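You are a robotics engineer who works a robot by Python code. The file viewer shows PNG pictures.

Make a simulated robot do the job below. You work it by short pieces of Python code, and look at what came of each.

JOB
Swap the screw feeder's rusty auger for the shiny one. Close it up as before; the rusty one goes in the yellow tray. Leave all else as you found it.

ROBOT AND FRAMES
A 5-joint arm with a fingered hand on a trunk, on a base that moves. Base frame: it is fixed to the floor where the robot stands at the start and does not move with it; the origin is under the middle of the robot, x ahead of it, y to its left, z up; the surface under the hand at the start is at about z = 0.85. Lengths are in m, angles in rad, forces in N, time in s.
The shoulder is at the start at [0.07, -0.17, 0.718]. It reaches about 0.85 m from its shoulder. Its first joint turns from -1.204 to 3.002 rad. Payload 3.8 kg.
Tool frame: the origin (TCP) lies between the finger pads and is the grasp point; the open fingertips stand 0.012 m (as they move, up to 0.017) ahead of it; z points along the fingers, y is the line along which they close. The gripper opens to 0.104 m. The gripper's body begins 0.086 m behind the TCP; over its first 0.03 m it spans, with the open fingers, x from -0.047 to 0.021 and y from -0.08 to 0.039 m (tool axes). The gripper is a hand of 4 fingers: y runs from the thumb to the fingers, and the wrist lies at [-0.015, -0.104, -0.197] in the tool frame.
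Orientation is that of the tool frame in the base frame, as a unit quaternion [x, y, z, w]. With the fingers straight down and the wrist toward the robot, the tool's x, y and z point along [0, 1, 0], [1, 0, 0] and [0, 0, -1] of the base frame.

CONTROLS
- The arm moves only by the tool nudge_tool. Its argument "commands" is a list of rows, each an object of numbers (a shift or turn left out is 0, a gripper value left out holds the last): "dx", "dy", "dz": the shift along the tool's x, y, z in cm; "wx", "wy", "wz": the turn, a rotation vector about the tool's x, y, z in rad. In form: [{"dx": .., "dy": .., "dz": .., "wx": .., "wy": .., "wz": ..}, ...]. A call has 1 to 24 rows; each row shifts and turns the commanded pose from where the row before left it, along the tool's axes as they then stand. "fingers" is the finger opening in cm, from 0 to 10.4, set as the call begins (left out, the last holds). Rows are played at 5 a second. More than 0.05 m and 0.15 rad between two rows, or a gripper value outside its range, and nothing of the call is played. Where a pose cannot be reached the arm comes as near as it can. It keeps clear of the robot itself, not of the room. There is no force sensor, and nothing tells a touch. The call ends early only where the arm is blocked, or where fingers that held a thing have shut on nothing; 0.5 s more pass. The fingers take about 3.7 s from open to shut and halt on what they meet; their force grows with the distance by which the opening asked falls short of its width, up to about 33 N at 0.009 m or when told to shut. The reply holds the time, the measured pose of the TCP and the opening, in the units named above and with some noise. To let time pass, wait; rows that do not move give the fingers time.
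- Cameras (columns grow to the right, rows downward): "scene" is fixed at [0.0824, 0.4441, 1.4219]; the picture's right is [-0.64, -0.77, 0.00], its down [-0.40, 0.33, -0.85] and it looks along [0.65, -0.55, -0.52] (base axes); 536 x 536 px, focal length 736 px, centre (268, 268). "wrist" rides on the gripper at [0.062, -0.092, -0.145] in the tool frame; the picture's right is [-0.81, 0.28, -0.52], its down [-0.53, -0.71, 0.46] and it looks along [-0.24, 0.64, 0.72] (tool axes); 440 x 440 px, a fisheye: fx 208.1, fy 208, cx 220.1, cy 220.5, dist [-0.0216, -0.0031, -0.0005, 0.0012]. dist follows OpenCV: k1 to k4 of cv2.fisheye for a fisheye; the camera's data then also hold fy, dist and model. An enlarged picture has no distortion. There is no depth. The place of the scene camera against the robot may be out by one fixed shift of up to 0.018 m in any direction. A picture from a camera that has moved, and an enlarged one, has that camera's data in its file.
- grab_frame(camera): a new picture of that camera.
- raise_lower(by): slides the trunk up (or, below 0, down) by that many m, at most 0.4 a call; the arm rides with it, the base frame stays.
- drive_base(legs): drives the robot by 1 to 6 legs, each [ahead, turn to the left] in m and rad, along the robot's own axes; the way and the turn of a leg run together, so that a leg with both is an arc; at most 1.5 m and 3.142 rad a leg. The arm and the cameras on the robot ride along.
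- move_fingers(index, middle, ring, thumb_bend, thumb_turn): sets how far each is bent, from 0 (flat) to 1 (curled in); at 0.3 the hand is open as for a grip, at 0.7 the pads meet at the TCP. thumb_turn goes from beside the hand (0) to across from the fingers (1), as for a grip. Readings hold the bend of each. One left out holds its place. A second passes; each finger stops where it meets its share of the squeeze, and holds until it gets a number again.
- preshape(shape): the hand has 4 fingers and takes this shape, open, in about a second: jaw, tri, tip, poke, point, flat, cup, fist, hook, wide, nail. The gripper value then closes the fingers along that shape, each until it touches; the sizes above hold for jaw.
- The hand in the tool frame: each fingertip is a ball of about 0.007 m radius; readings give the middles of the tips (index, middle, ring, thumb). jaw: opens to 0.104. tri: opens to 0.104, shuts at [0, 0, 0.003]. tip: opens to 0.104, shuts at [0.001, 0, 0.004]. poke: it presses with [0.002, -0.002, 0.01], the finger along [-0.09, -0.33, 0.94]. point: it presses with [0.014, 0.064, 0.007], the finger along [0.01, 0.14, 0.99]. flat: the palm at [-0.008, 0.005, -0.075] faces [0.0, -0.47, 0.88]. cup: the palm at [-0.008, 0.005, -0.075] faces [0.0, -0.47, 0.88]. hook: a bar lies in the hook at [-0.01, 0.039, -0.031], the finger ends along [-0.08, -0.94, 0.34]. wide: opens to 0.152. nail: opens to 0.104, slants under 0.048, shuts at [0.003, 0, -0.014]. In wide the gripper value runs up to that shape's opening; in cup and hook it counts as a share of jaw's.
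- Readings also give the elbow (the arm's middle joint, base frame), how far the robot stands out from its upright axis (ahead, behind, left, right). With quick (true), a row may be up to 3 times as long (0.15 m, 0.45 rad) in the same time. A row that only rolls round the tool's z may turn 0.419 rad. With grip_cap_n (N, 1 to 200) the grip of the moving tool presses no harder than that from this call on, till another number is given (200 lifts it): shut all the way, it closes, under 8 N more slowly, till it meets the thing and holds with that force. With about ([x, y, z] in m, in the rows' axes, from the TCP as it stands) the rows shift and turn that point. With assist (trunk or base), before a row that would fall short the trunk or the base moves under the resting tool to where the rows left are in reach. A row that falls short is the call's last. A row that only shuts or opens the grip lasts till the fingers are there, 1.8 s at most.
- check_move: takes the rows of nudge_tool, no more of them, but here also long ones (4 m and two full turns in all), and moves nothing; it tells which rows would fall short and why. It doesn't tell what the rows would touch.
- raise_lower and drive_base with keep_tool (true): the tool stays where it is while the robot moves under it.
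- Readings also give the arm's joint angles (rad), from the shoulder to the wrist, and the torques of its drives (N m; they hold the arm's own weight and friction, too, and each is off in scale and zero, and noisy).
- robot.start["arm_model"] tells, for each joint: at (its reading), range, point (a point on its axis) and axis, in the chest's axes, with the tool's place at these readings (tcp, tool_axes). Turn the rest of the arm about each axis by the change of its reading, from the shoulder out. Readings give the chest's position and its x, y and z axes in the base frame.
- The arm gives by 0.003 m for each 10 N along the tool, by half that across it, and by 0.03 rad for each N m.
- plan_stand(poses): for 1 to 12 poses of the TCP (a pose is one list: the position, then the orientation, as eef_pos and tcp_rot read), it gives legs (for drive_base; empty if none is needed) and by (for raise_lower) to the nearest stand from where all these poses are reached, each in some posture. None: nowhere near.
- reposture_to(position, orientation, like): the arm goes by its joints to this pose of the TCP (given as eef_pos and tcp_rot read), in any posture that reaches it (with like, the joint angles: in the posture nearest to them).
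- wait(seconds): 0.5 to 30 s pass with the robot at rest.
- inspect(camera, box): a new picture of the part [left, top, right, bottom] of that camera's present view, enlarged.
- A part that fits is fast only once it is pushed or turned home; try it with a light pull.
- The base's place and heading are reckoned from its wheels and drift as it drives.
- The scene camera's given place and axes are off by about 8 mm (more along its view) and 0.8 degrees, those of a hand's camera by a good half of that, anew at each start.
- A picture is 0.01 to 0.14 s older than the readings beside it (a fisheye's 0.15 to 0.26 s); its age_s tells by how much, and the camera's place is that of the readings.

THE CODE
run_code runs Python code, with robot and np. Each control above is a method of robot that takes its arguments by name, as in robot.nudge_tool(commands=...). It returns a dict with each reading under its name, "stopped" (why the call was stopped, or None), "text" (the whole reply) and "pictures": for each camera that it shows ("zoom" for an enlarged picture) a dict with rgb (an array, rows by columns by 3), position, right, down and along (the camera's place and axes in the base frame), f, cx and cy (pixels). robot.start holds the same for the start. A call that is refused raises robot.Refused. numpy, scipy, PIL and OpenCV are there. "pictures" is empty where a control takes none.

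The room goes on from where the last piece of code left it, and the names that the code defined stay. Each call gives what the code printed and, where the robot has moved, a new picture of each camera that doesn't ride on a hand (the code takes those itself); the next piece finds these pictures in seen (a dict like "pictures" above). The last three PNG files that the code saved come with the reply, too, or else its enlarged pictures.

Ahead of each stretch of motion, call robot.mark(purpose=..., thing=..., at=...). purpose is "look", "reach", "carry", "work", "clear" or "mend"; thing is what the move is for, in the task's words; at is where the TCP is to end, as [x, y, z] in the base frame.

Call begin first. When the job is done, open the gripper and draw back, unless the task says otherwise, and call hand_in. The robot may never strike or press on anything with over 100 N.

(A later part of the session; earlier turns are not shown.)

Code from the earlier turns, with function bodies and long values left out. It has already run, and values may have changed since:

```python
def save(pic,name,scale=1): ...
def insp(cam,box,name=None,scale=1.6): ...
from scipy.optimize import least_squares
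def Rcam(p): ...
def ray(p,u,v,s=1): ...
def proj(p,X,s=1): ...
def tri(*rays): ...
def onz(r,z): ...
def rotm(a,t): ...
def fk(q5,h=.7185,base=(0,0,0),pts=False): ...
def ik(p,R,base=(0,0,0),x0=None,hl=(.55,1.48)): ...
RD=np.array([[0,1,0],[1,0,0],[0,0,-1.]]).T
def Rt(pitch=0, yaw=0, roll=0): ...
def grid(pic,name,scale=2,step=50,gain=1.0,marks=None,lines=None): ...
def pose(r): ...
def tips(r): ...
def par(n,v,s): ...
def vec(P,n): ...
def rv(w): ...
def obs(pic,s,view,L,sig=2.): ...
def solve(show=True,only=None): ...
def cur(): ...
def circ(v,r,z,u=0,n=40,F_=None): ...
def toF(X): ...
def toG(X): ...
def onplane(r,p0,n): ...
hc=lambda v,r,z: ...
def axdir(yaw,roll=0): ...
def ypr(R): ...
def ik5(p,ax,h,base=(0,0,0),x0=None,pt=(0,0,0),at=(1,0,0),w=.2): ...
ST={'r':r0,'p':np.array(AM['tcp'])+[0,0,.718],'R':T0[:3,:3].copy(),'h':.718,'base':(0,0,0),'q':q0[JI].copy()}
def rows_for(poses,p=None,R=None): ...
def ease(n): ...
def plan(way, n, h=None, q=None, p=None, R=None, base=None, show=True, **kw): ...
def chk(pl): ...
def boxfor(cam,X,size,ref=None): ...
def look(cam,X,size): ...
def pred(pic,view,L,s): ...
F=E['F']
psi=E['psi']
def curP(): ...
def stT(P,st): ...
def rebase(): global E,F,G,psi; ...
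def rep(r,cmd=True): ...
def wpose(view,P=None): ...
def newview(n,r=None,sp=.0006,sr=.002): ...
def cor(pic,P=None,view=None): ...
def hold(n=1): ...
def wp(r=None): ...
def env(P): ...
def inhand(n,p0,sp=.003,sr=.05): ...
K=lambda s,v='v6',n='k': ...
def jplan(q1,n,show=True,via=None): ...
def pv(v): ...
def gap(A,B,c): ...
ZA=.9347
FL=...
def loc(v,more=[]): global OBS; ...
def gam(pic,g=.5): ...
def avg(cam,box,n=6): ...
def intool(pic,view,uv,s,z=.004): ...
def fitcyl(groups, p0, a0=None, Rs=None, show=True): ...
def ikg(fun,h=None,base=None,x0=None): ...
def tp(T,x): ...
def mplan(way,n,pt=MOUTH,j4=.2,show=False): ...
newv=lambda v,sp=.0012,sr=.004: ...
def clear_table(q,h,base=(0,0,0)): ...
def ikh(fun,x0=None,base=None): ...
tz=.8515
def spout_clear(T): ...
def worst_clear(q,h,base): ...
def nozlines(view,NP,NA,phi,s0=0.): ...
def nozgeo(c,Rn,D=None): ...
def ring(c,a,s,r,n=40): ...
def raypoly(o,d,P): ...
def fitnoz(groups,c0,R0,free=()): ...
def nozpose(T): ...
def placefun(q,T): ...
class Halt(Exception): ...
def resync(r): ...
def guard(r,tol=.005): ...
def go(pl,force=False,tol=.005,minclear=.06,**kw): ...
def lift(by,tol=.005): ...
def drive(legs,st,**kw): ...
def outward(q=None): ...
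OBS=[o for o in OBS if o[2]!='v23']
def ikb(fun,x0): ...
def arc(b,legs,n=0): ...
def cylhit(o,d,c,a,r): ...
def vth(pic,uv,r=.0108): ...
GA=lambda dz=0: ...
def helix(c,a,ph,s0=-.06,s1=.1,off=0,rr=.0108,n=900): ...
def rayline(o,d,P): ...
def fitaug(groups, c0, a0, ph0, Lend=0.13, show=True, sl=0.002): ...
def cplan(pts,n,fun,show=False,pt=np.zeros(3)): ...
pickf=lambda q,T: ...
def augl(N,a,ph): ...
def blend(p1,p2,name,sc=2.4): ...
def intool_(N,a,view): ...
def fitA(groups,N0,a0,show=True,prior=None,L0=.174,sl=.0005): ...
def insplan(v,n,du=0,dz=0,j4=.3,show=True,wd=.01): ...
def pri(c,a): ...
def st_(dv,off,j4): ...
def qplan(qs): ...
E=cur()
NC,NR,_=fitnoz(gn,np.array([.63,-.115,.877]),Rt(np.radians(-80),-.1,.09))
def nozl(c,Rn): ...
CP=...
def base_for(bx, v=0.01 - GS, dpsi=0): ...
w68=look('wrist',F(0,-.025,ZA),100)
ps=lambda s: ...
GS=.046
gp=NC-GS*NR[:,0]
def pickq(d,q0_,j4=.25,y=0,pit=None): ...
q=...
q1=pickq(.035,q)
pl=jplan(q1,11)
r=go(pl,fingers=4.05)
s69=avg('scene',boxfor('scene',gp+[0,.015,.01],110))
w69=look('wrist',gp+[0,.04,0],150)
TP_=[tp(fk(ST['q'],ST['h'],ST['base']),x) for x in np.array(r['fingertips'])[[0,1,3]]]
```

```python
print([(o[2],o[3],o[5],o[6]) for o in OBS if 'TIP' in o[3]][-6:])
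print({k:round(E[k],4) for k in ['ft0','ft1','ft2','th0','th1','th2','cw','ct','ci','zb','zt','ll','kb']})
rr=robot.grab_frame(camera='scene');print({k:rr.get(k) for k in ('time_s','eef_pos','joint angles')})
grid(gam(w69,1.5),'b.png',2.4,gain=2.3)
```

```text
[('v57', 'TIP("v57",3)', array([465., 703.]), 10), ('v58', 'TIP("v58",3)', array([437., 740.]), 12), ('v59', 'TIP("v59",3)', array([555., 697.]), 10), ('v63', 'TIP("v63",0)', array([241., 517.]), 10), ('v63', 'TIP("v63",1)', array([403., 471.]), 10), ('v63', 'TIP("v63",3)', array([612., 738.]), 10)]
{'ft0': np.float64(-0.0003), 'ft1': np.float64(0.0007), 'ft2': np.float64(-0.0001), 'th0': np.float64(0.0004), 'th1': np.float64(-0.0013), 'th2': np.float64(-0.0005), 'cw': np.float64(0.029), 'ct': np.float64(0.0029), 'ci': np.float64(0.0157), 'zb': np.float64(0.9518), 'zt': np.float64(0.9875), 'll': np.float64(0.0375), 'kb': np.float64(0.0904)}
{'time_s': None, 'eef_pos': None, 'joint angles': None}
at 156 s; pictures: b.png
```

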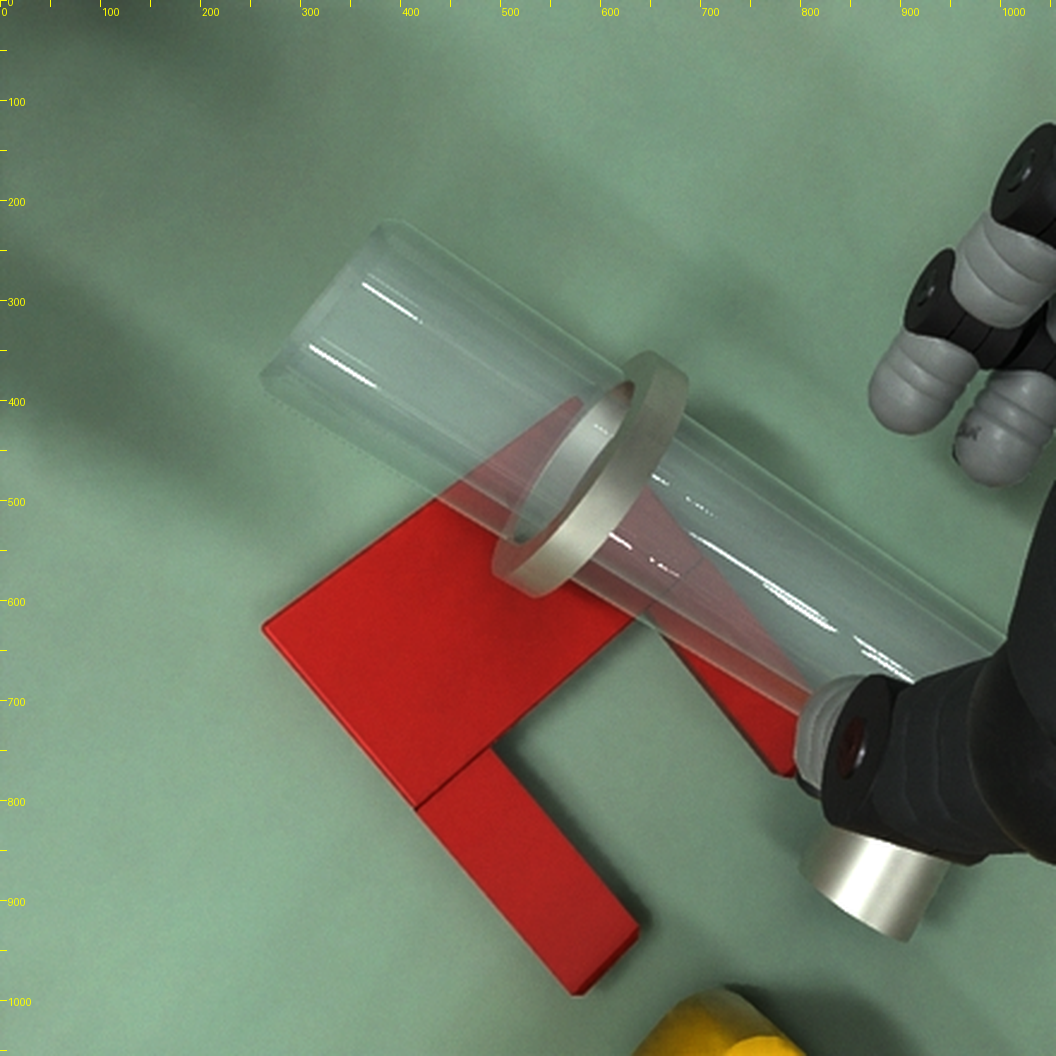

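```python
_env4=env
def env(P):
    E=_env4(P)
    if 'qx' in P:
        E['Q']=lambda u,v,z=.0058:np.array([P['qx'],P['qy'],P['tz']])+rotm([0,0,1],P['qpsi'])@np.array([u,v,z])
    return E
par('qx',.601,.01);par('qy',-.1364,.01);par('qpsi',np.radians(-17.7),.1);par('qh',.0357,.001);par('qw',.0285,.0007);par('ql',.0375,.001);par('qi',.0157,.001)
obs(s69,2,'v69',[('TIP("v69",0)',380,376),('TIP("v69",1)',467,326)],4);obs(s69,2,'v69',[('TIP("v69",3)',737,391)],7)
obs(s69,2,'v69',[('Q(-qw,qh)',480,1000),('Q(-qw,0)',724,934),('Q(qw,qh)',283,764),('Q(-qi,0)',680,881),('Q(-qi,-ql)',927,813),('Q(-qw,-ql)',977,866),('Q(qw,-ql)',761,636),('Q(qi,-ql)',806,685),('Q(qi,0)',566,752)],2.5)
obs(w69,2.4,'v69',[('Q(-qw,qh)',264,628),('Q(-qw,0)',417,808),('Q(qw,qh)',577,398),('Q(-qi,0)',491,747),('Q(-qi,-ql)',637,925),('Q(-qw,-ql)',573,992),('Q(qw,0)',703,558),('Q(qi,0)',644,612)],2.5)
newv('v69');loc('v69',['qx','qy','qpsi','qh','qw','ql','qi'])
sd=dict(f0=[(272,622),(349,519),(495,710),(416,811)],f1=[(380,507),(525,690),(480,570)],mouth=[(85,730),(133,663),(182,861)],cap=[(833,360),(934,490),(900,398)],t=[(500,494),(640,438),(200,620),(600,672),(700,637)],s1=[(1031,588),(935,704),(918,685)],sp=[(860,644),(960,528)])
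wd=dict(f0=[(492,565),(647,352),(560,512),(620,430)],f1=[(537,597),(689,385),(606,536),(668,445)],mouth=[(300,313),(340,267)],t=[(500,285),(600,354),(760,463),(900,562),(440,499),(480,523),(600,597),(740,684),(300,411)],s1=[(808,883),(860,921),(905,941)],sp=[(817,852),(930,900)])
NC2,NR2,_=fitnoz([(s69,'v69',2,sd),(w69,'v69',2.4,wd)],NC,NR)
p,R=wpose('v69');print('axis pt in tool',R.T@(NC2-GS*NR2[:,0]-p),'dir',R.T@NR2[:,0],'height',(NC2-GS*NR2[:,0])[2]-tz)
```

```text
b8x=-0.0023±0.0001; b8y=0.0019±0.0009; b8t=0.0028±0.0015; qx=0.6026±0.0002; qy=-0.1377±0.0002; qpsi=-0.3076±0.0032; qh=0.0356±0.0002; qw=0.0285±0.0001; ql=0.0374±0.0002; qi=0.0157±0.0002
rms 0.47251155494235214
true tcp F [ 0.073  -0.1961  0.9024] [-17.1584   3.5197  -1.4374] cmd F [ 0.0734 -0.1957  0.9046] [-16.8271   3.7446  -1.4492]
flange [ 0.6275 -0.1165  0.8771] F [ 0.0591 -0.1511  0.8771] spin,yaw,roll [-79.27   1.59   6.14] {} res [-0.3  0.1  0.3  0.  -0.   0.2 -0.1 -0.3  0.2 -0.1 -0.2  0.4  0.1 -0.3 -0.7 -0.3 -2.4 -1.1  0.2  0.3 -0.2 -0.6 -0.6 -0.   0.1 -1.2 -1.1 -0.1 -0.2 -0.   0.
 -0.2  0.  -0.2 -0.   0.5  0.5 -0.  -0.1 -0.1 -0.1 -0.2  0.2  0.6  0.3 -1.2 -0.9]
axis pt in tool [ 0.0014 -0.0007  0.0318] dir [ 0.9907 -0.0069 -0.1358] height 0.020679748281156818
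at 156 s; pictures: none, as the robot has not moved
```

```python
NC,NR=NC2,NR2;gp=NC-GS*NR[:,0]
q=ST['q'];qs=[]
for t in ease(5):
    q=pickq(.035+(.0045-.035)*t,q,j4=.25+.1*t,y=-.0003);qs.append(q)
pl=qplan(qs);print(pl['poses'][-1][0],np.degrees(ypr(pl['poses'][-1][1])),q)
r=go(pl);newview('v70',r)
s70=avg('scene',boxfor('scene',gp+[0,.015,.01],110));w70=look('wrist',gp+[0,.04,0],150)
TP_=pred(s70,'v70',['TIP("v70",0)','TIP("v70",1)','TIP("v70",3)'],2)
QL=['Q(-qw,qh)','Q(-qw,0)','Q(qw,qh)','Q(-qi,0)','Q(-qi,-ql)','Q(-qw,-ql)','Q(qw,0)','Q(qi,0)']
grid(cor(s70),'a.png',2,gain=1.5,lines=nozl(NC,NR),marks=TP_);grid(cor(w70),'b.png',2.4,gain=1.3,lines=nozl(NC,NR),marks=pred(w70,'v70',QL,2.4))
```

```text
[ 0.6307 -0.162   0.8763] [-21.5218   4.5557  -1.3508] [ 1.8088  0.0388  0.35   -1.8876 -0.1218]
t 157.0 stop None | tcp [ 0.6279 -0.1608  0.8749] F [ 0.0619 -0.1952  0.8749] pyr [-21.66   4.2   -1.29] | err mm [-2.8  1.2 -1.4] deg [ 0.05  0.15 -0.36]
   q [ 1.763  0.038  0.447 -1.937 -0.112] chest [-0.0359, 0.0178, 0.8584] h 0.857 gap 0.0403 tq [19.5  -0.46  0.78  5.98 -0.06  0.09 -0.05]
   elbow clear 0.094
[('TIP("v70",0)', 427, 594), ('TIP("v70",1)', 514, 543), ('TIP("v70",3)', 774, 588)]
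[('Q(-qw,qh)', 193, 672), ('Q(-qw,0)', 368, 888), ('Q(qw,qh)', 552, 420), ('Q(-qi,0)', 449, 820), ('Q(-qi,-ql)', 615, 1029), ('Q(-qw,-ql)', 541, 1102), ('Q(qw,0)', 696, 614), ('Q(qi,0)', 630, 669)]
at 157 s; pictures: scene, a.png, b.png
```

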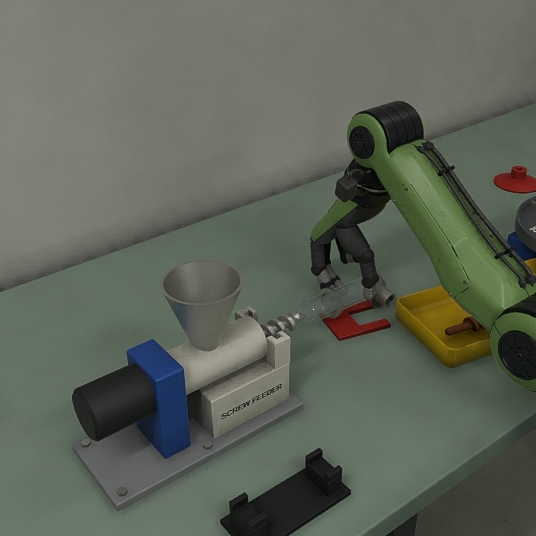

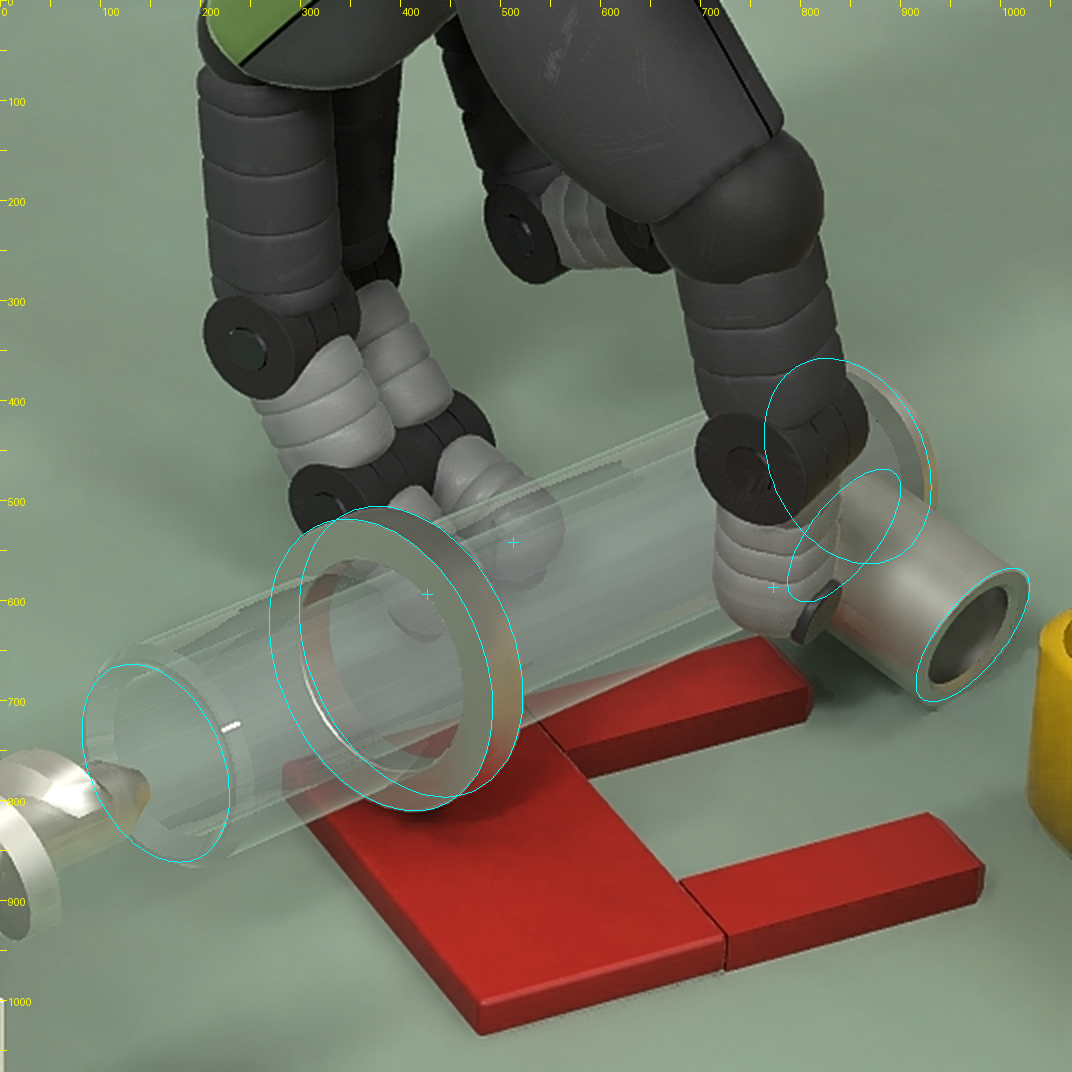

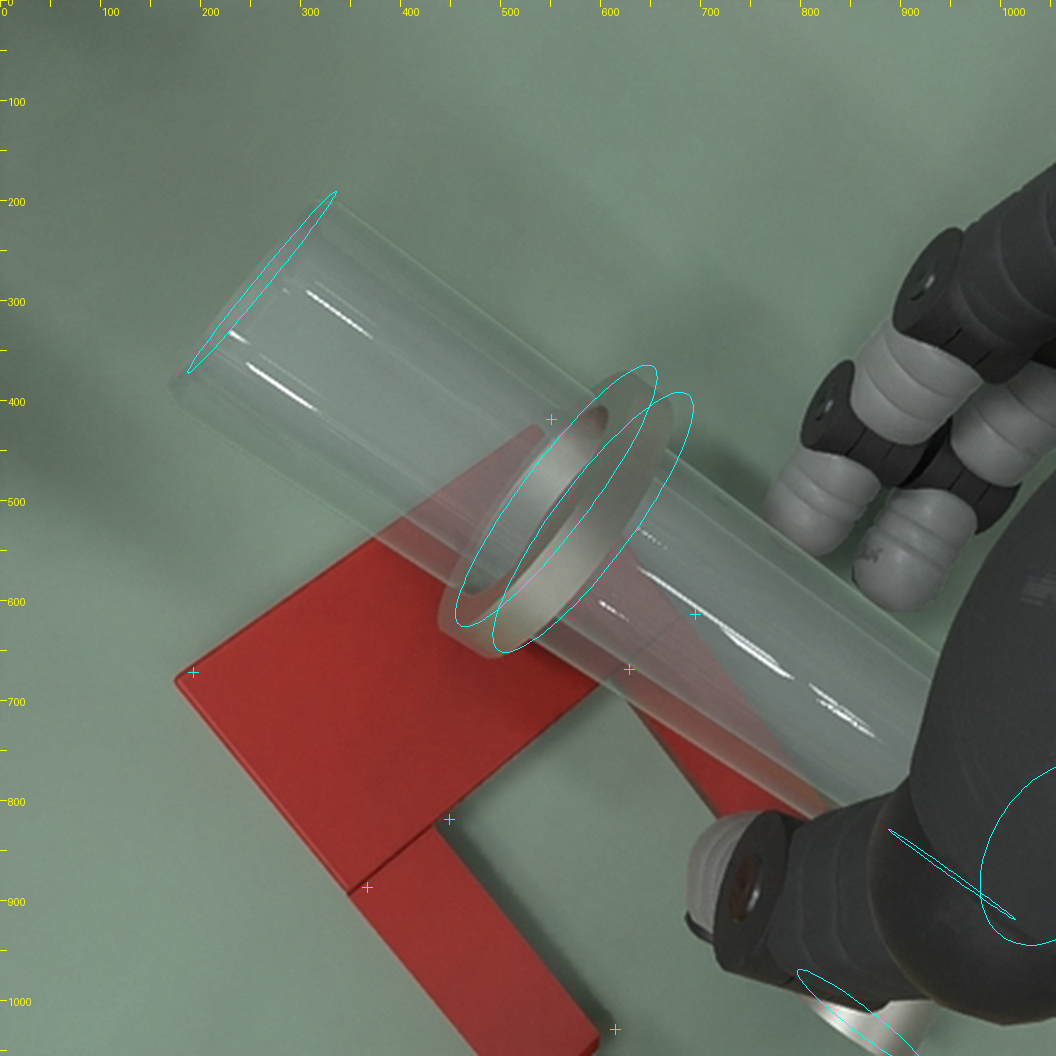

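```python
obs(s70,2,'v70',[('TIP("v70",1)',513,528)],4);obs(s70,2,'v70',[('TIP("v70",3)',774,574)],7)
obs(w70,2.4,'v70',[('Q(-qw,qh)',175,680),('Q(-qw,0)',349,895),('Q(qw,qh)',537,425),('Q(-qi,0)',434,825),('Q(-qi,-ql)',599,1035)],2.5)
newv('v70');loc('v70')
p,R=wpose('v70');print('axis pt in tool',R.T@(gp-p),'dir',R.T@NR[:,0],r['fingertips'],'cmd-true',ST['p']-p)
wd=dict(f0=[(438,615),(632,370),(500,573),(570,478)],f1=[(492,658),(675,420),(590,583),(648,500)],t=[(450,287),(560,369),(700,473),(850,585),(375,539),(420,569),(560,657),(700,746),(230,444)])
sd['s1']=sd['s1'][:2];sd['sp']=sd['sp'][:1]
NC2,NR2,_=fitnoz([(s69,'v69',2,sd),(w70,'v70',2.4,wd)],NC,NR);print('axis pt in tool',R.T@(NC2-GS*NR2[:,0]-p),R.T@NR2[:,0])
```

```text
b8x=-0.0023±0.0001; b8y=0.0019±0.0004; b8t=0.0028±0.0007
rms 0.48558116156886416
true tcp F [ 0.0637 -0.1964  0.8757] [-21.6387   4.1625  -1.3124] cmd F [ 0.0648 -0.1963  0.8763] [-21.5218   4.5576  -1.3508]
axis pt in tool [-0.      0.0005  0.0036] dir [ 0.9906 -0.0064 -0.137 ] [[0.009, 0.0275, 0.004], [-0.0082, 0.0264, 0.004], [-0.0246, -0.0075, -0.0551], [0.0005, -0.0281, 0.003]] cmd-true [0.0011 0.0001 0.0006]
flange [ 0.6273 -0.1166  0.8772] F [ 0.0588 -0.1511  0.8772] spin,yaw,roll [-79.47   1.72   6.22] {} res [-0.1  0.   0.   0.  -0.1  0.  -0.3 -0.1  0.2 -0.1 -0.2  0.3  0.1 -0.3 -0.7 -0.2 -2.4 -1.2  0.   0.4 -0.5  0.1  0.3 -2.1 -2.5 -0.2  0.   0.6  0.7 -0.4 -0.2
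  0.1  0.3  0.1  0.1 -0.3 -0.7  0.1]
axis pt in tool [-0.0001  0.0004  0.0036] [ 0.9905 -0.009  -0.1374]
at 157 s; pictures: none, as the robot has not moved
```

```python
r=go(hold(1),fingers=0,grip_cap_n=15);newview('v71',r);print(r['fingertips'])
s71=avg('scene',boxfor('scene',gp+[0,.015,.01],110));w71=look('wrist',gp+[0,.04,0],150)
grid(cor(s71),'a.png',2,gain=1.5,lines=nozl(NC,NR));grid(cor(w71,view='v70'),'b.png',2.4,gain=1.3,lines=nozl(NC,NR),marks=pred(w71,'v70',QL,2.4))
```

```text
t 158.5 stop None | tcp [ 0.6276 -0.1607  0.875 ] F [ 0.0616 -0.1952  0.875 ] pyr [-21.66   4.2   -1.29] | err mm [-3.1  1.3 -1.3] deg [ 0.05  0.15 -0.36]
   q [ 1.763  0.038  0.443 -1.937 -0.112] chest [-0.0361, 0.0179, 0.8584] h 0.857 gap 0.0242 tq [19.18 -0.7   1.02  6.18 -0.1   0.13 -0.05]
   elbow clear 0.094
[[0.009, 0.0192, 0.0039], [-0.0088, 0.0203, 0.0044], [-0.0251, -0.0065, -0.0598], [0.0002, -0.0201, 0.0036]]
[('Q(-qw,qh)', 167, 679), ('Q(-qw,0)', 343, 895), ('Q(qw,qh)', 529, 425), ('Q(-qi,0)', 425, 827), ('Q(-qi,-ql)', 592, 1037), ('Q(-qw,-ql)', 517, 1110), ('Q(qw,0)', 674, 620), ('Q(qi,0)', 607, 675)]
at 159 s; pictures: scene, a.png, b.png
```

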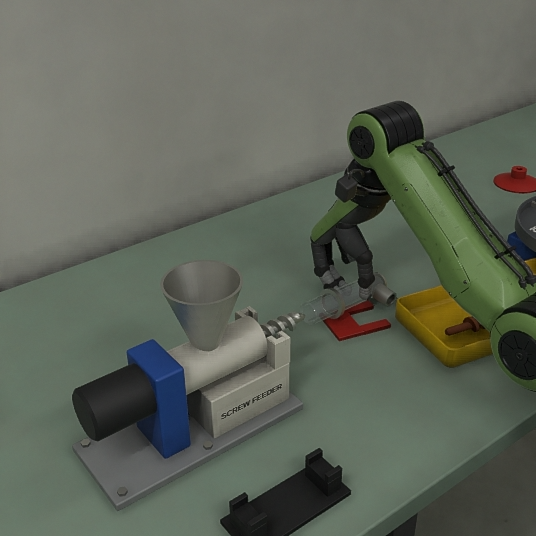

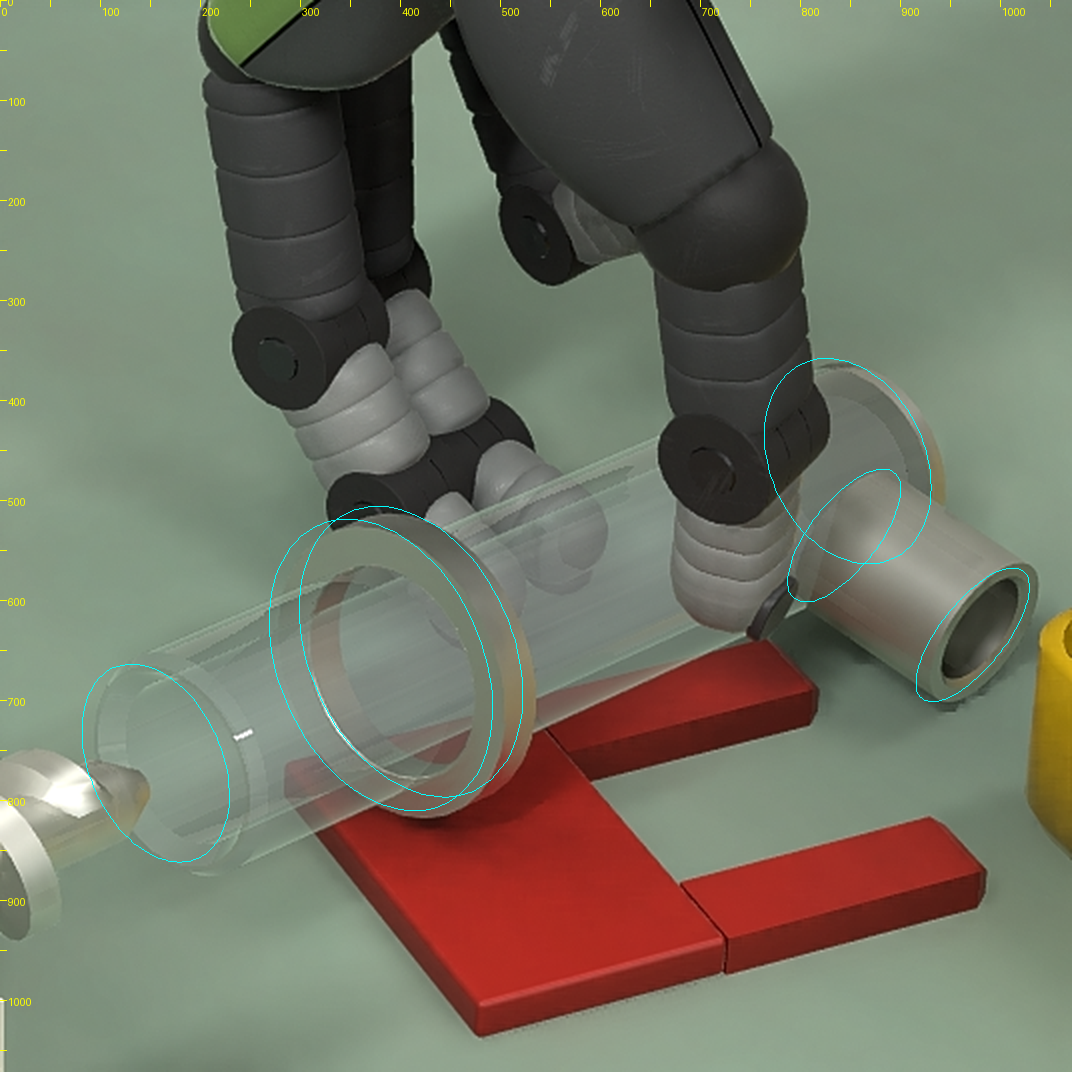

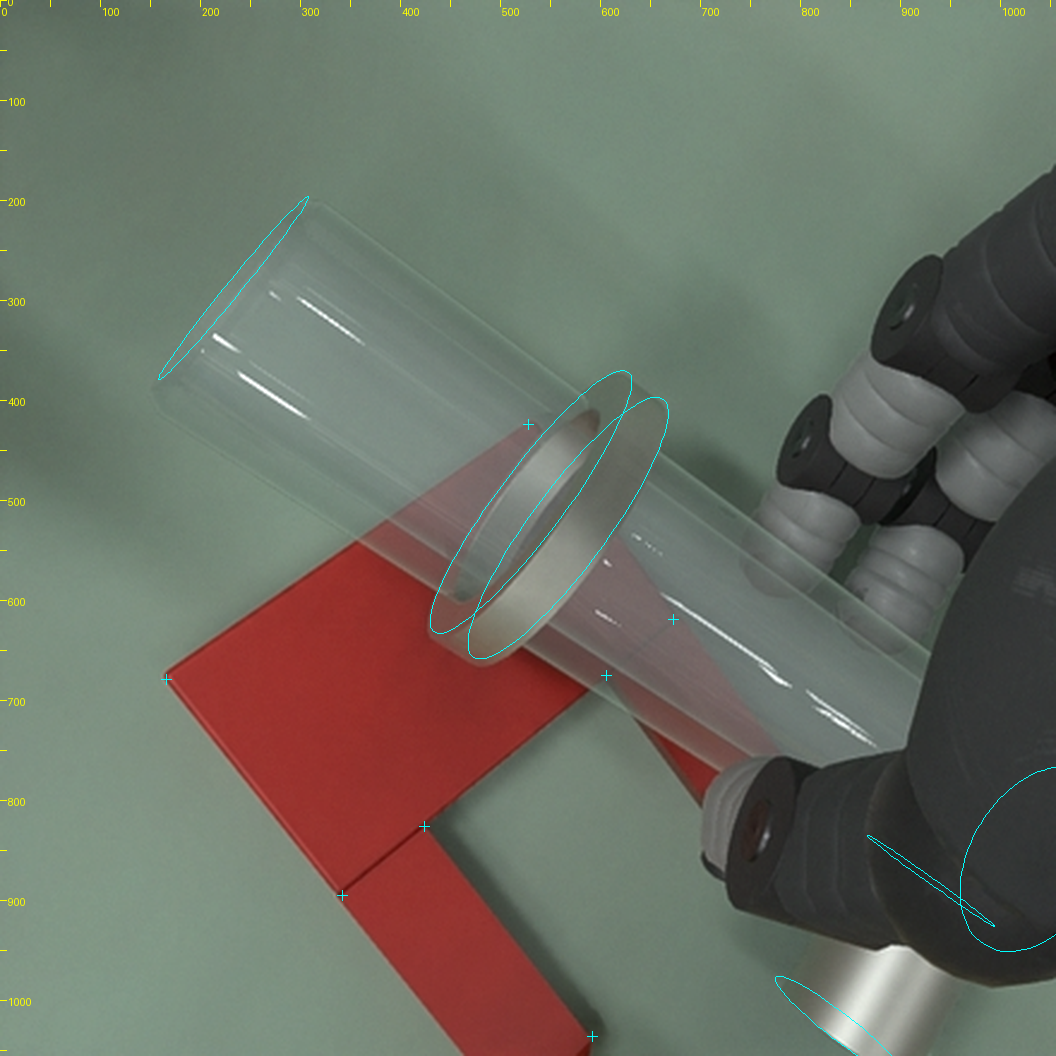

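```python
sd=dict(f0=[(283,628),(360,526),(505,715),(427,817)],f1=[(391,514),(536,696),(490,575)],mouth=[(96,738),(145,671),(195,872)],cap=[(842,361),(944,490),(910,400)],t=[(640,442),(200,630),(600,681),(700,645)],s1=[(1039,585),(950,702),(930,680),(1020,563)],sp=[(870,647),(970,526)])
wd=dict(f0=[(427,622),(622,372),(490,578),(560,481)],f1=[(482,665),(667,420),(580,589),(640,502)],t=[(450,294),(560,378),(700,481),(850,593),(357,541),(420,583),(560,670),(700,758),(230,456)],s1=[(800,983),(850,1027)],sp=[(795,950),(940,1000)])
NC2,NR2,_=fitnoz([(s71,'v70',2,sd),(w71,'v70',2.4,wd)],NC,NR);p,R=wpose('v70');CIN=R.T@(NC2-p);RIN=R.T@NR2;print(CIN,CIN-GS*RIN[:,0],np.degrees(ypr(RD@RIN)))
def nozT(T): return tp(T,CIN),T[:3,:3]@RIN
def insq(v,h,b,x0,u=0,z=ZA,yaw=0,roll=0,ws=.01):
    return ikg(lambda q,T:np.r_[nozT(T)[0]-F(u,v,z),(ypr(nozT(T)[1])-[0,psi+yaw,roll])*[ws,.2,.2]],h,b,x0)
def evalst(h,b,show=True,ws=.03):
    q=np.array([.1,.3,1.8,-.2,0]);out=[]
    for v in(-.105,-.07,-.03,.01):
        q,f=insq(v,h,b,q,ws=ws);T=fk(q,h,b);a=np.degrees(ypr(nozT(T)[1])-[0,psi,0]);out+=list(a*[.15,1,1])
        if show: print('   v',v,q,'noz',a.round(1),'hand',np.degrees(ypr(T[:3,:3])).round(1),'e %.4f'%np.abs(f[:3]).max(),'tab %.3f'%clear_table(q,h,b),'cam z %.3f'%tp(T,[.062,-.092,-.145])[2])
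    return np.array(out),q
for bx in(-.06,-.04,-.01):
  for j2 in(0,.1):
    def f(x):
        o,q=evalst(x[0],np.array([bx,x[1],x[2]]),False);return np.r_[o,30*(q[1]-j2)]
    s=least_squares(f,[1.2,.27,-.17],diff_step=1e-4,max_nfev=15);print(bx,s.x);evalst(s.x[0],np.array([bx,*s.x[1:]]))
```

```text
flange [ 0.6267 -0.1173  0.8763] F [ 0.0583 -0.1519  0.8763] spin,yaw,roll [-79.51   1.67   5.7 ] {} res [-0.7 -0.1  0.4  0.2 -0.2  0.6  0.1 -0.6  0.2  0.3 -0.2  0.6  0.2 -0.5 -0.2 -2.1 -0.9  0.1  0.2 -0.6  0.7 -0.5 -0.2  0.7  1.  -2.5 -3.  -0.4 -0.   0.3  0.4
  0.4  0.3  0.6  0.8  0.2  0.3 -0.2 -0.7  0.  -1.   0.3  0.7 -1.9]
[ 0.0448 -0.0003 -0.0017] [-0.0008 -0.0001  0.0043] [-57.7555   0.2829   7.4384]
-0.06 [ 1.2719  0.259  -0.1529]
   v -0.105 [0.2079 0.2681 1.3941 0.1156 0.2073] noz [ 3.6 -0.3  0. ] hand [ 61.5 -10.2  -3.3] e 0.0002 tab 0.090 cam z 0.921
   v -0.07 [0.1915 0.1928 1.4657 0.0315 0.1292] noz [ 1.9 -0.2  0. ] hand [ 59.8 -10.   -3.5] e 0.0001 tab 0.097 cam z 0.926
   v -0.03 [ 0.1795  0.0986  1.5292 -0.0547  0.0318] noz [-0.2  0.  -0. ] hand [57.8 -9.6 -3.7] e 0.0000 tab 0.105 cam z 0.932
   v 0.01 [ 0.1687 -0.0004  1.5498 -0.0639 -0.0667] noz [-0.2  0.6 -0. ] hand [57.8 -9.1 -3.8] e 0.0001 tab 0.105 cam z 0.932
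-0.06 [ 1.2392  0.2894 -0.1406]
   v -0.105 [0.2171 0.3736 1.4528 0.0447 0.3106] noz [ 3.6 -0.2  0. ] hand [ 61.5 -10.1  -3.3] e 0.0002 tab 0.090 cam z 0.921
   v -0.07 [ 0.2028  0.2995  1.5311 -0.0455  0.2342] noz [ 2.  -0.1  0. ] hand [60.  -9.9 -3.5] e 0.0001 tab 0.096 cam z 0.926
   v -0.03 [ 0.1938  0.2041  1.6042 -0.1435  0.1357] noz [-0.  0. -0.] hand [57.9 -9.7 -3.7] e 0.0000 tab 0.104 cam z 0.932
   v 0.01 [ 0.1911  0.1012  1.6588 -0.2324  0.0298] noz [-2.3  0.4 -0. ] hand [55.7 -9.1 -4. ] e 0.0001 tab 0.113 cam z 0.938
-0.04 [ 1.2723  0.2593 -0.1582]
   v -0.105 [0.1501 0.2898 1.484  0.0585 0.2276] noz [ 2.1 -0.2  0. ] hand [ 60.1 -10.   -3.5] e 0.0001 tab 0.096 cam z 0.926
   v -0.07 [ 0.1357  0.2086  1.5464 -0.0083  0.1445] noz [ 1.  -0.1  0. ] hand [59.  -9.8 -3.6] e 0.0000 tab 0.100 cam z 0.929
   v -0.03 [ 0.1235  0.107   1.599  -0.0683  0.041 ] noz [-0.2  0.  -0. ] hand [57.8 -9.6 -3.7] e 0.0000 tab 0.105 cam z 0.932
   v 0.01 [ 0.1115 -0.0008  1.6198 -0.0754 -0.0665] noz [-0.1  0.3 -0. ] hand [57.9 -9.4 -3.8] e 0.0000 tab 0.105 cam z 0.932
-0.04 [ 1.2411  0.2898 -0.1509]
   v -0.105 [0.1639 0.3925 1.5281 0.0039 0.3298] noz [ 2.4 -0.1  0. ] hand [60.4 -9.9 -3.4] e 0.0001 tab 0.095 cam z 0.925
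   v -0.07 [ 0.151   0.3131  1.6    -0.0739  0.2486] noz [ 1.3 -0.1  0. ] hand [59.2 -9.8 -3.6] e 0.0000 tab 0.099 cam z 0.928
   v -0.03 [ 0.1414  0.211   1.6655 -0.152   0.1443] noz [-0.1  0.  -0. ] hand [57.9 -9.7 -3.7] e 0.0000 tab 0.104 cam z 0.932
   v 0.01 [ 0.1353  0.1     1.7129 -0.2154  0.0313] noz [-1.4  0.3 -0. ] hand [56.6 -9.3 -3.9] e 0.0000 tab 0.110 cam z 0.936
-0.01 [ 1.197   0.2579 -0.1632]
   v -0.105 [ 0.0904  0.3965  1.828  -0.2575  0.3317] noz [ 0.2 -0.   0. ] hand [58.2 -9.7 -3.7] e 0.0000 tab 0.103 cam z 0.931
   v -0.07 [ 0.0864  0.2858  1.8774 -0.3062  0.2207] noz [ 0. -0.  0.] hand [58.  -9.7 -3.7] e 0.0000 tab 0.103 cam z 0.932
   v -0.03 [ 0.0806  0.1477  1.9181 -0.3439  0.0822] noz [-0.2  0.  -0. ] hand [57.8 -9.6 -3.7] e 0.0000 tab 0.103 cam z 0.932
   v 0.01 [ 0.0698  0.      1.9395 -0.3516 -0.0651] noz [ 0. -0.  0.] hand [58.  -9.7 -3.7] e 0.0000 tab 0.103 cam z 0.932
-0.01 [ 1.2226  0.288  -0.1653]
   v -0.105 [ 0.0898  0.4457  1.701  -0.1261  0.3814] noz [ 0.4 -0.   0. ] hand [58.4 -9.7 -3.7] e 0.0000 tab 0.103 cam z 0.931
   v -0.07 [ 0.0813  0.352   1.7628 -0.1858  0.287 ] noz [ 0. -0.  0.] hand [58.  -9.7 -3.7] e 0.0000 tab 0.104 cam z 0.932
   v -0.03 [ 0.073   0.2315  1.816  -0.2345  0.1662] noz [-0.2  0.  -0. ] hand [57.8 -9.6 -3.7] e 0.0000 tab 0.105 cam z 0.932
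   v 0.01 [ 0.0628  0.0999  1.8495 -0.2554  0.0348] noz [-0.  0. -0.] hand [57.9 -9.7 -3.7] e 0.0000 tab 0.104 cam z 0.932
at 159 s; pictures: none, as the robot has not moved
```

```python
robot.mark(purpose='carry',thing='clear nozzle',at=[0.566,-0.115,0.934])
r=lift(.373);newview('v72',r);print(r['fingertips'])
p,R=wpose('v72');c_,R_=p+R@CIN,R@RIN
BW=boxfor('wrist',p+R@[.04,0,0],160)
s72=avg('scene',boxfor('scene',p+[0,.015,0],130));w72=insp('wrist',BW)
grid(cor(s72),'a.png',2,gain=1.4,lines=nozl(c_,R_),marks=pred(s72,'v72',['TIP("v72",0)','TIP("v72",1)','TIP("v72",3)'],2));grid(cor(w72),'b.png',2.4,gain=1.3,lines=nozl(c_,R_))
wf72=robot.grab_frame(camera='wrist')['pictures']['wrist'];grid(wf72,'c.png',2.4,gain=1.3)
```

```text
t 163.8 stop None | tcp [ 0.6293 -0.1599  1.2463] F [ 0.0633 -0.1943  1.2463] pyr [-21.74   4.19  -1.21] | err mm [-1.4  2.1 -3. ] deg [ 0.13  0.23 -0.37]
   q [ 1.77   0.038  0.424 -1.927 -0.112] chest [-0.0352, 0.0183, 1.2307] h 1.23 gap 0.0243 tq [20.14 -0.04  0.69  6.03 -0.12  0.2  -0.02]
[[0.009, 0.0192, 0.0039], [-0.0088, 0.0203, 0.0044], [-0.0247, -0.0038, -0.0659], [0.0002, -0.0201, 0.0036]]
[('TIP("v72",0)', 470, 68), ('TIP("v72",1)', 552, 48), ('TIP("v72",3)', 752, -28)]
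at 164 s; pictures: scene, a.png, b.png, c.png
```

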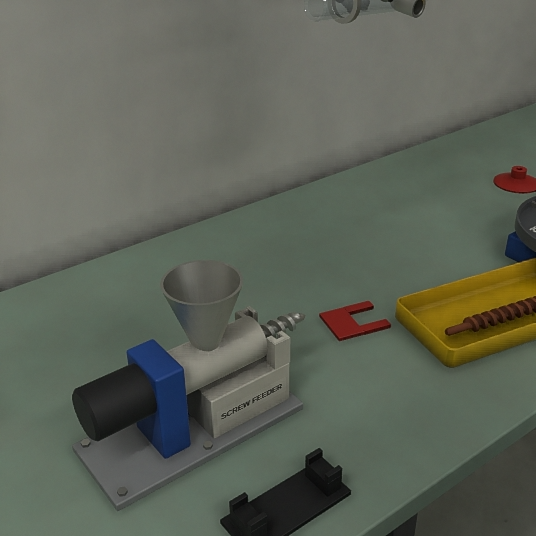

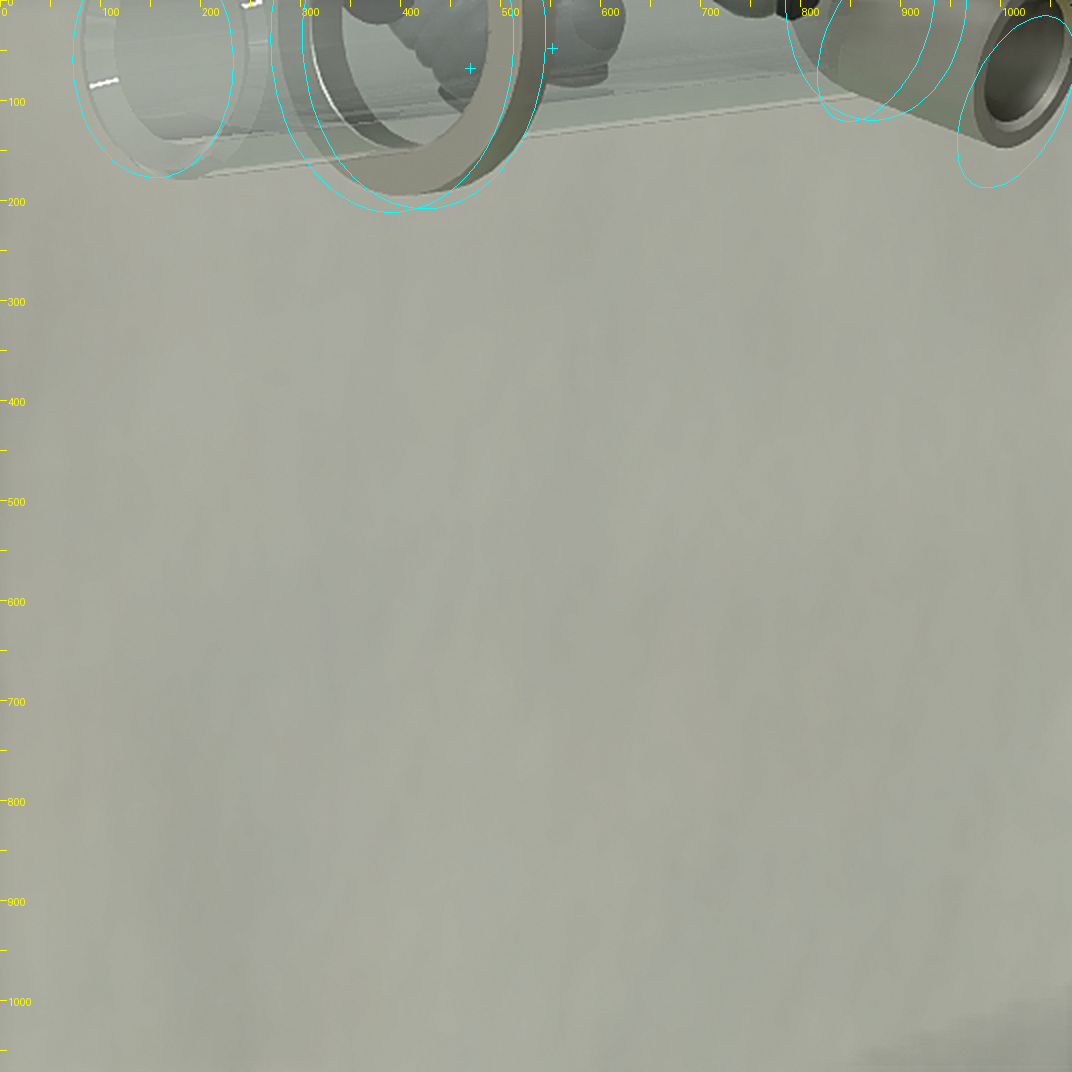

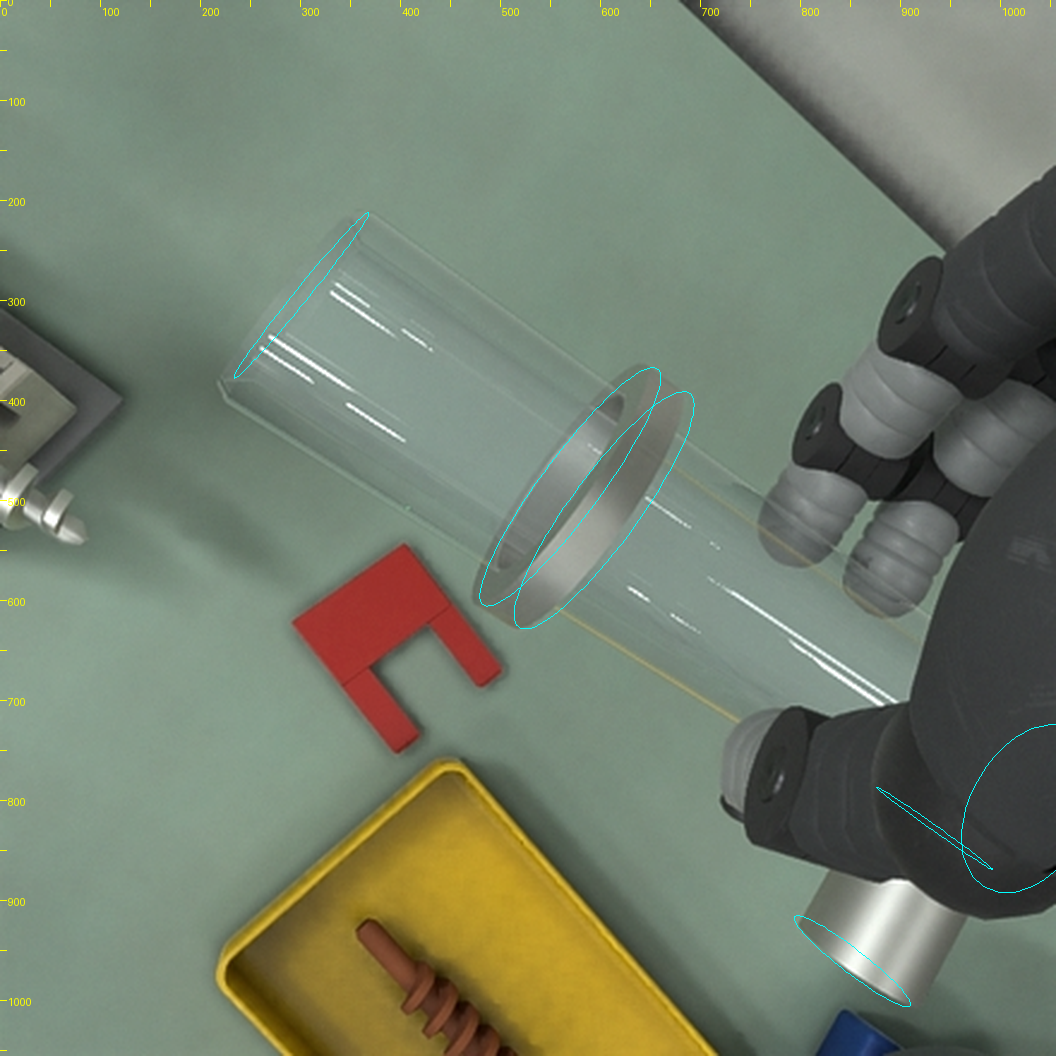

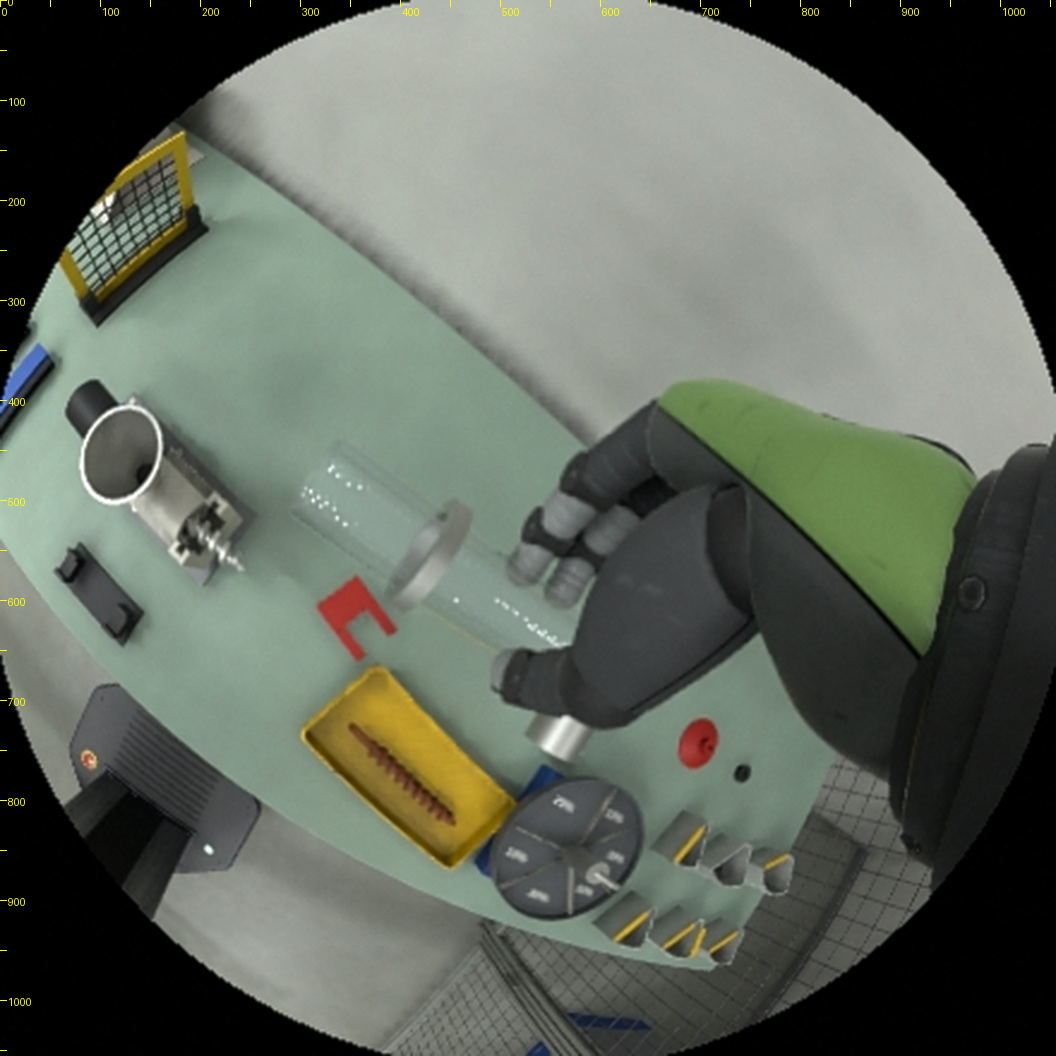

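```python
c=cor(wf72)
E1=[onz(ray(c,*uv,2.4),0) for uv in((482,935),(385,1040))];print(E1)
assert max(e[1] for e in E1)<-.95
b0=np.array(ST['base']);bt=np.array([-.024,.288,-.160]);d=bt[:2]-b0[:2];th=np.arctan2(-d[1],-d[0])
legs=[[0,th-b0[2]],[-np.linalg.norm(d),0],[0,bt[2]-th]];print(legs,arc(b0,legs))
r=drive(legs,'b9',sp=.015,sr=.03);newview('v73',r);print(ST['base'],r['fingertips'])
w73=insp('wrist',BW);w73b=look('wrist',F(0,0,.94),75)
p,R=wpose('v73');c_,R_=p+R@CIN,R@RIN
blend(w72,w73,'a.png');grid(cor(w73b),'b.png',2.4,gain=1.3,marks=pred(w73b,'v73',FL,2.4))
wf73=robot.grab_frame(camera='wrist')['pictures']['wrist'];grid(cor(wf73),'c.png',2.4,gain=1.3,marks=pred(wf73,'v73',QL,2.4))
```

```text
[array([-0.1277, -1.0925,  0.    ]), array([-0.8076, -1.0554,  0.    ])]
[[0, np.float64(-1.6229050098726563)], [np.float64(-0.2687517769803646), 0], [0, np.float64(1.4628965088800083)]] [-0.024  0.288 -0.16 ]
t 173.3 stop None | tcp [ 0.6009 -0.0064  1.2478] F [ 0.0263 -0.0426  1.2478] pyr [-21.82  -5.65  -1.12] | err mm [-1.4  0.6 -1.5] deg [ 0.26  0.27 -0.55]
   q [ 1.77   0.038  0.429 -1.93  -0.112] chest [-0.0234, 0.2824, 1.2314] h 1.23 gap 0.0242 tq [19.83 -1.34  0.94  5.83 -0.06  0.23  0.06]
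   odo [-0.0234  0.2824 -0.1714] [-0.0249, 0.2826, -0.17]
(np.float64(-0.02643913860368114), np.float64(0.2843463948227001), np.float64(-0.1686369570209724)) [[0.009, 0.0192, 0.0039], [-0.0083, 0.0186, 0.0027], [-0.0247, -0.0038, -0.0659], [0.0012, -0.0203, 0.0039]]
[('F(-pw,pb,pz)', 435, 644), ('F(-pw,-pb,pz)', 544, 694), ('F(pw,pb,pz)', 651, 284), ('F(pw,-pb,pz)', 751, 336), ('F(pi,-pb,pz)', 711, 404), ('F(-pi,-pb,pz)', 587, 619), ('F(-pi,pb,pz)', 481, 569), ('F(-pw,pb,bz)', 439, 630), ('F(-pw,-pb,bz)', 540, 677)]
[('Q(-qw,qh)', 456, 655), ('Q(-qw,0)', 478, 675), ('Q(qw,qh)', 487, 618), ('Q(-qi,0)', 485, 667), ('Q(-qi,-ql)', 508, 686), ('Q(-qw,-ql)', 502, 695), ('Q(qw,0)', 509, 638), ('Q(qi,0)', 502, 646)]
at 173 s; pictures: scene, a.png, b.png, c.png
```

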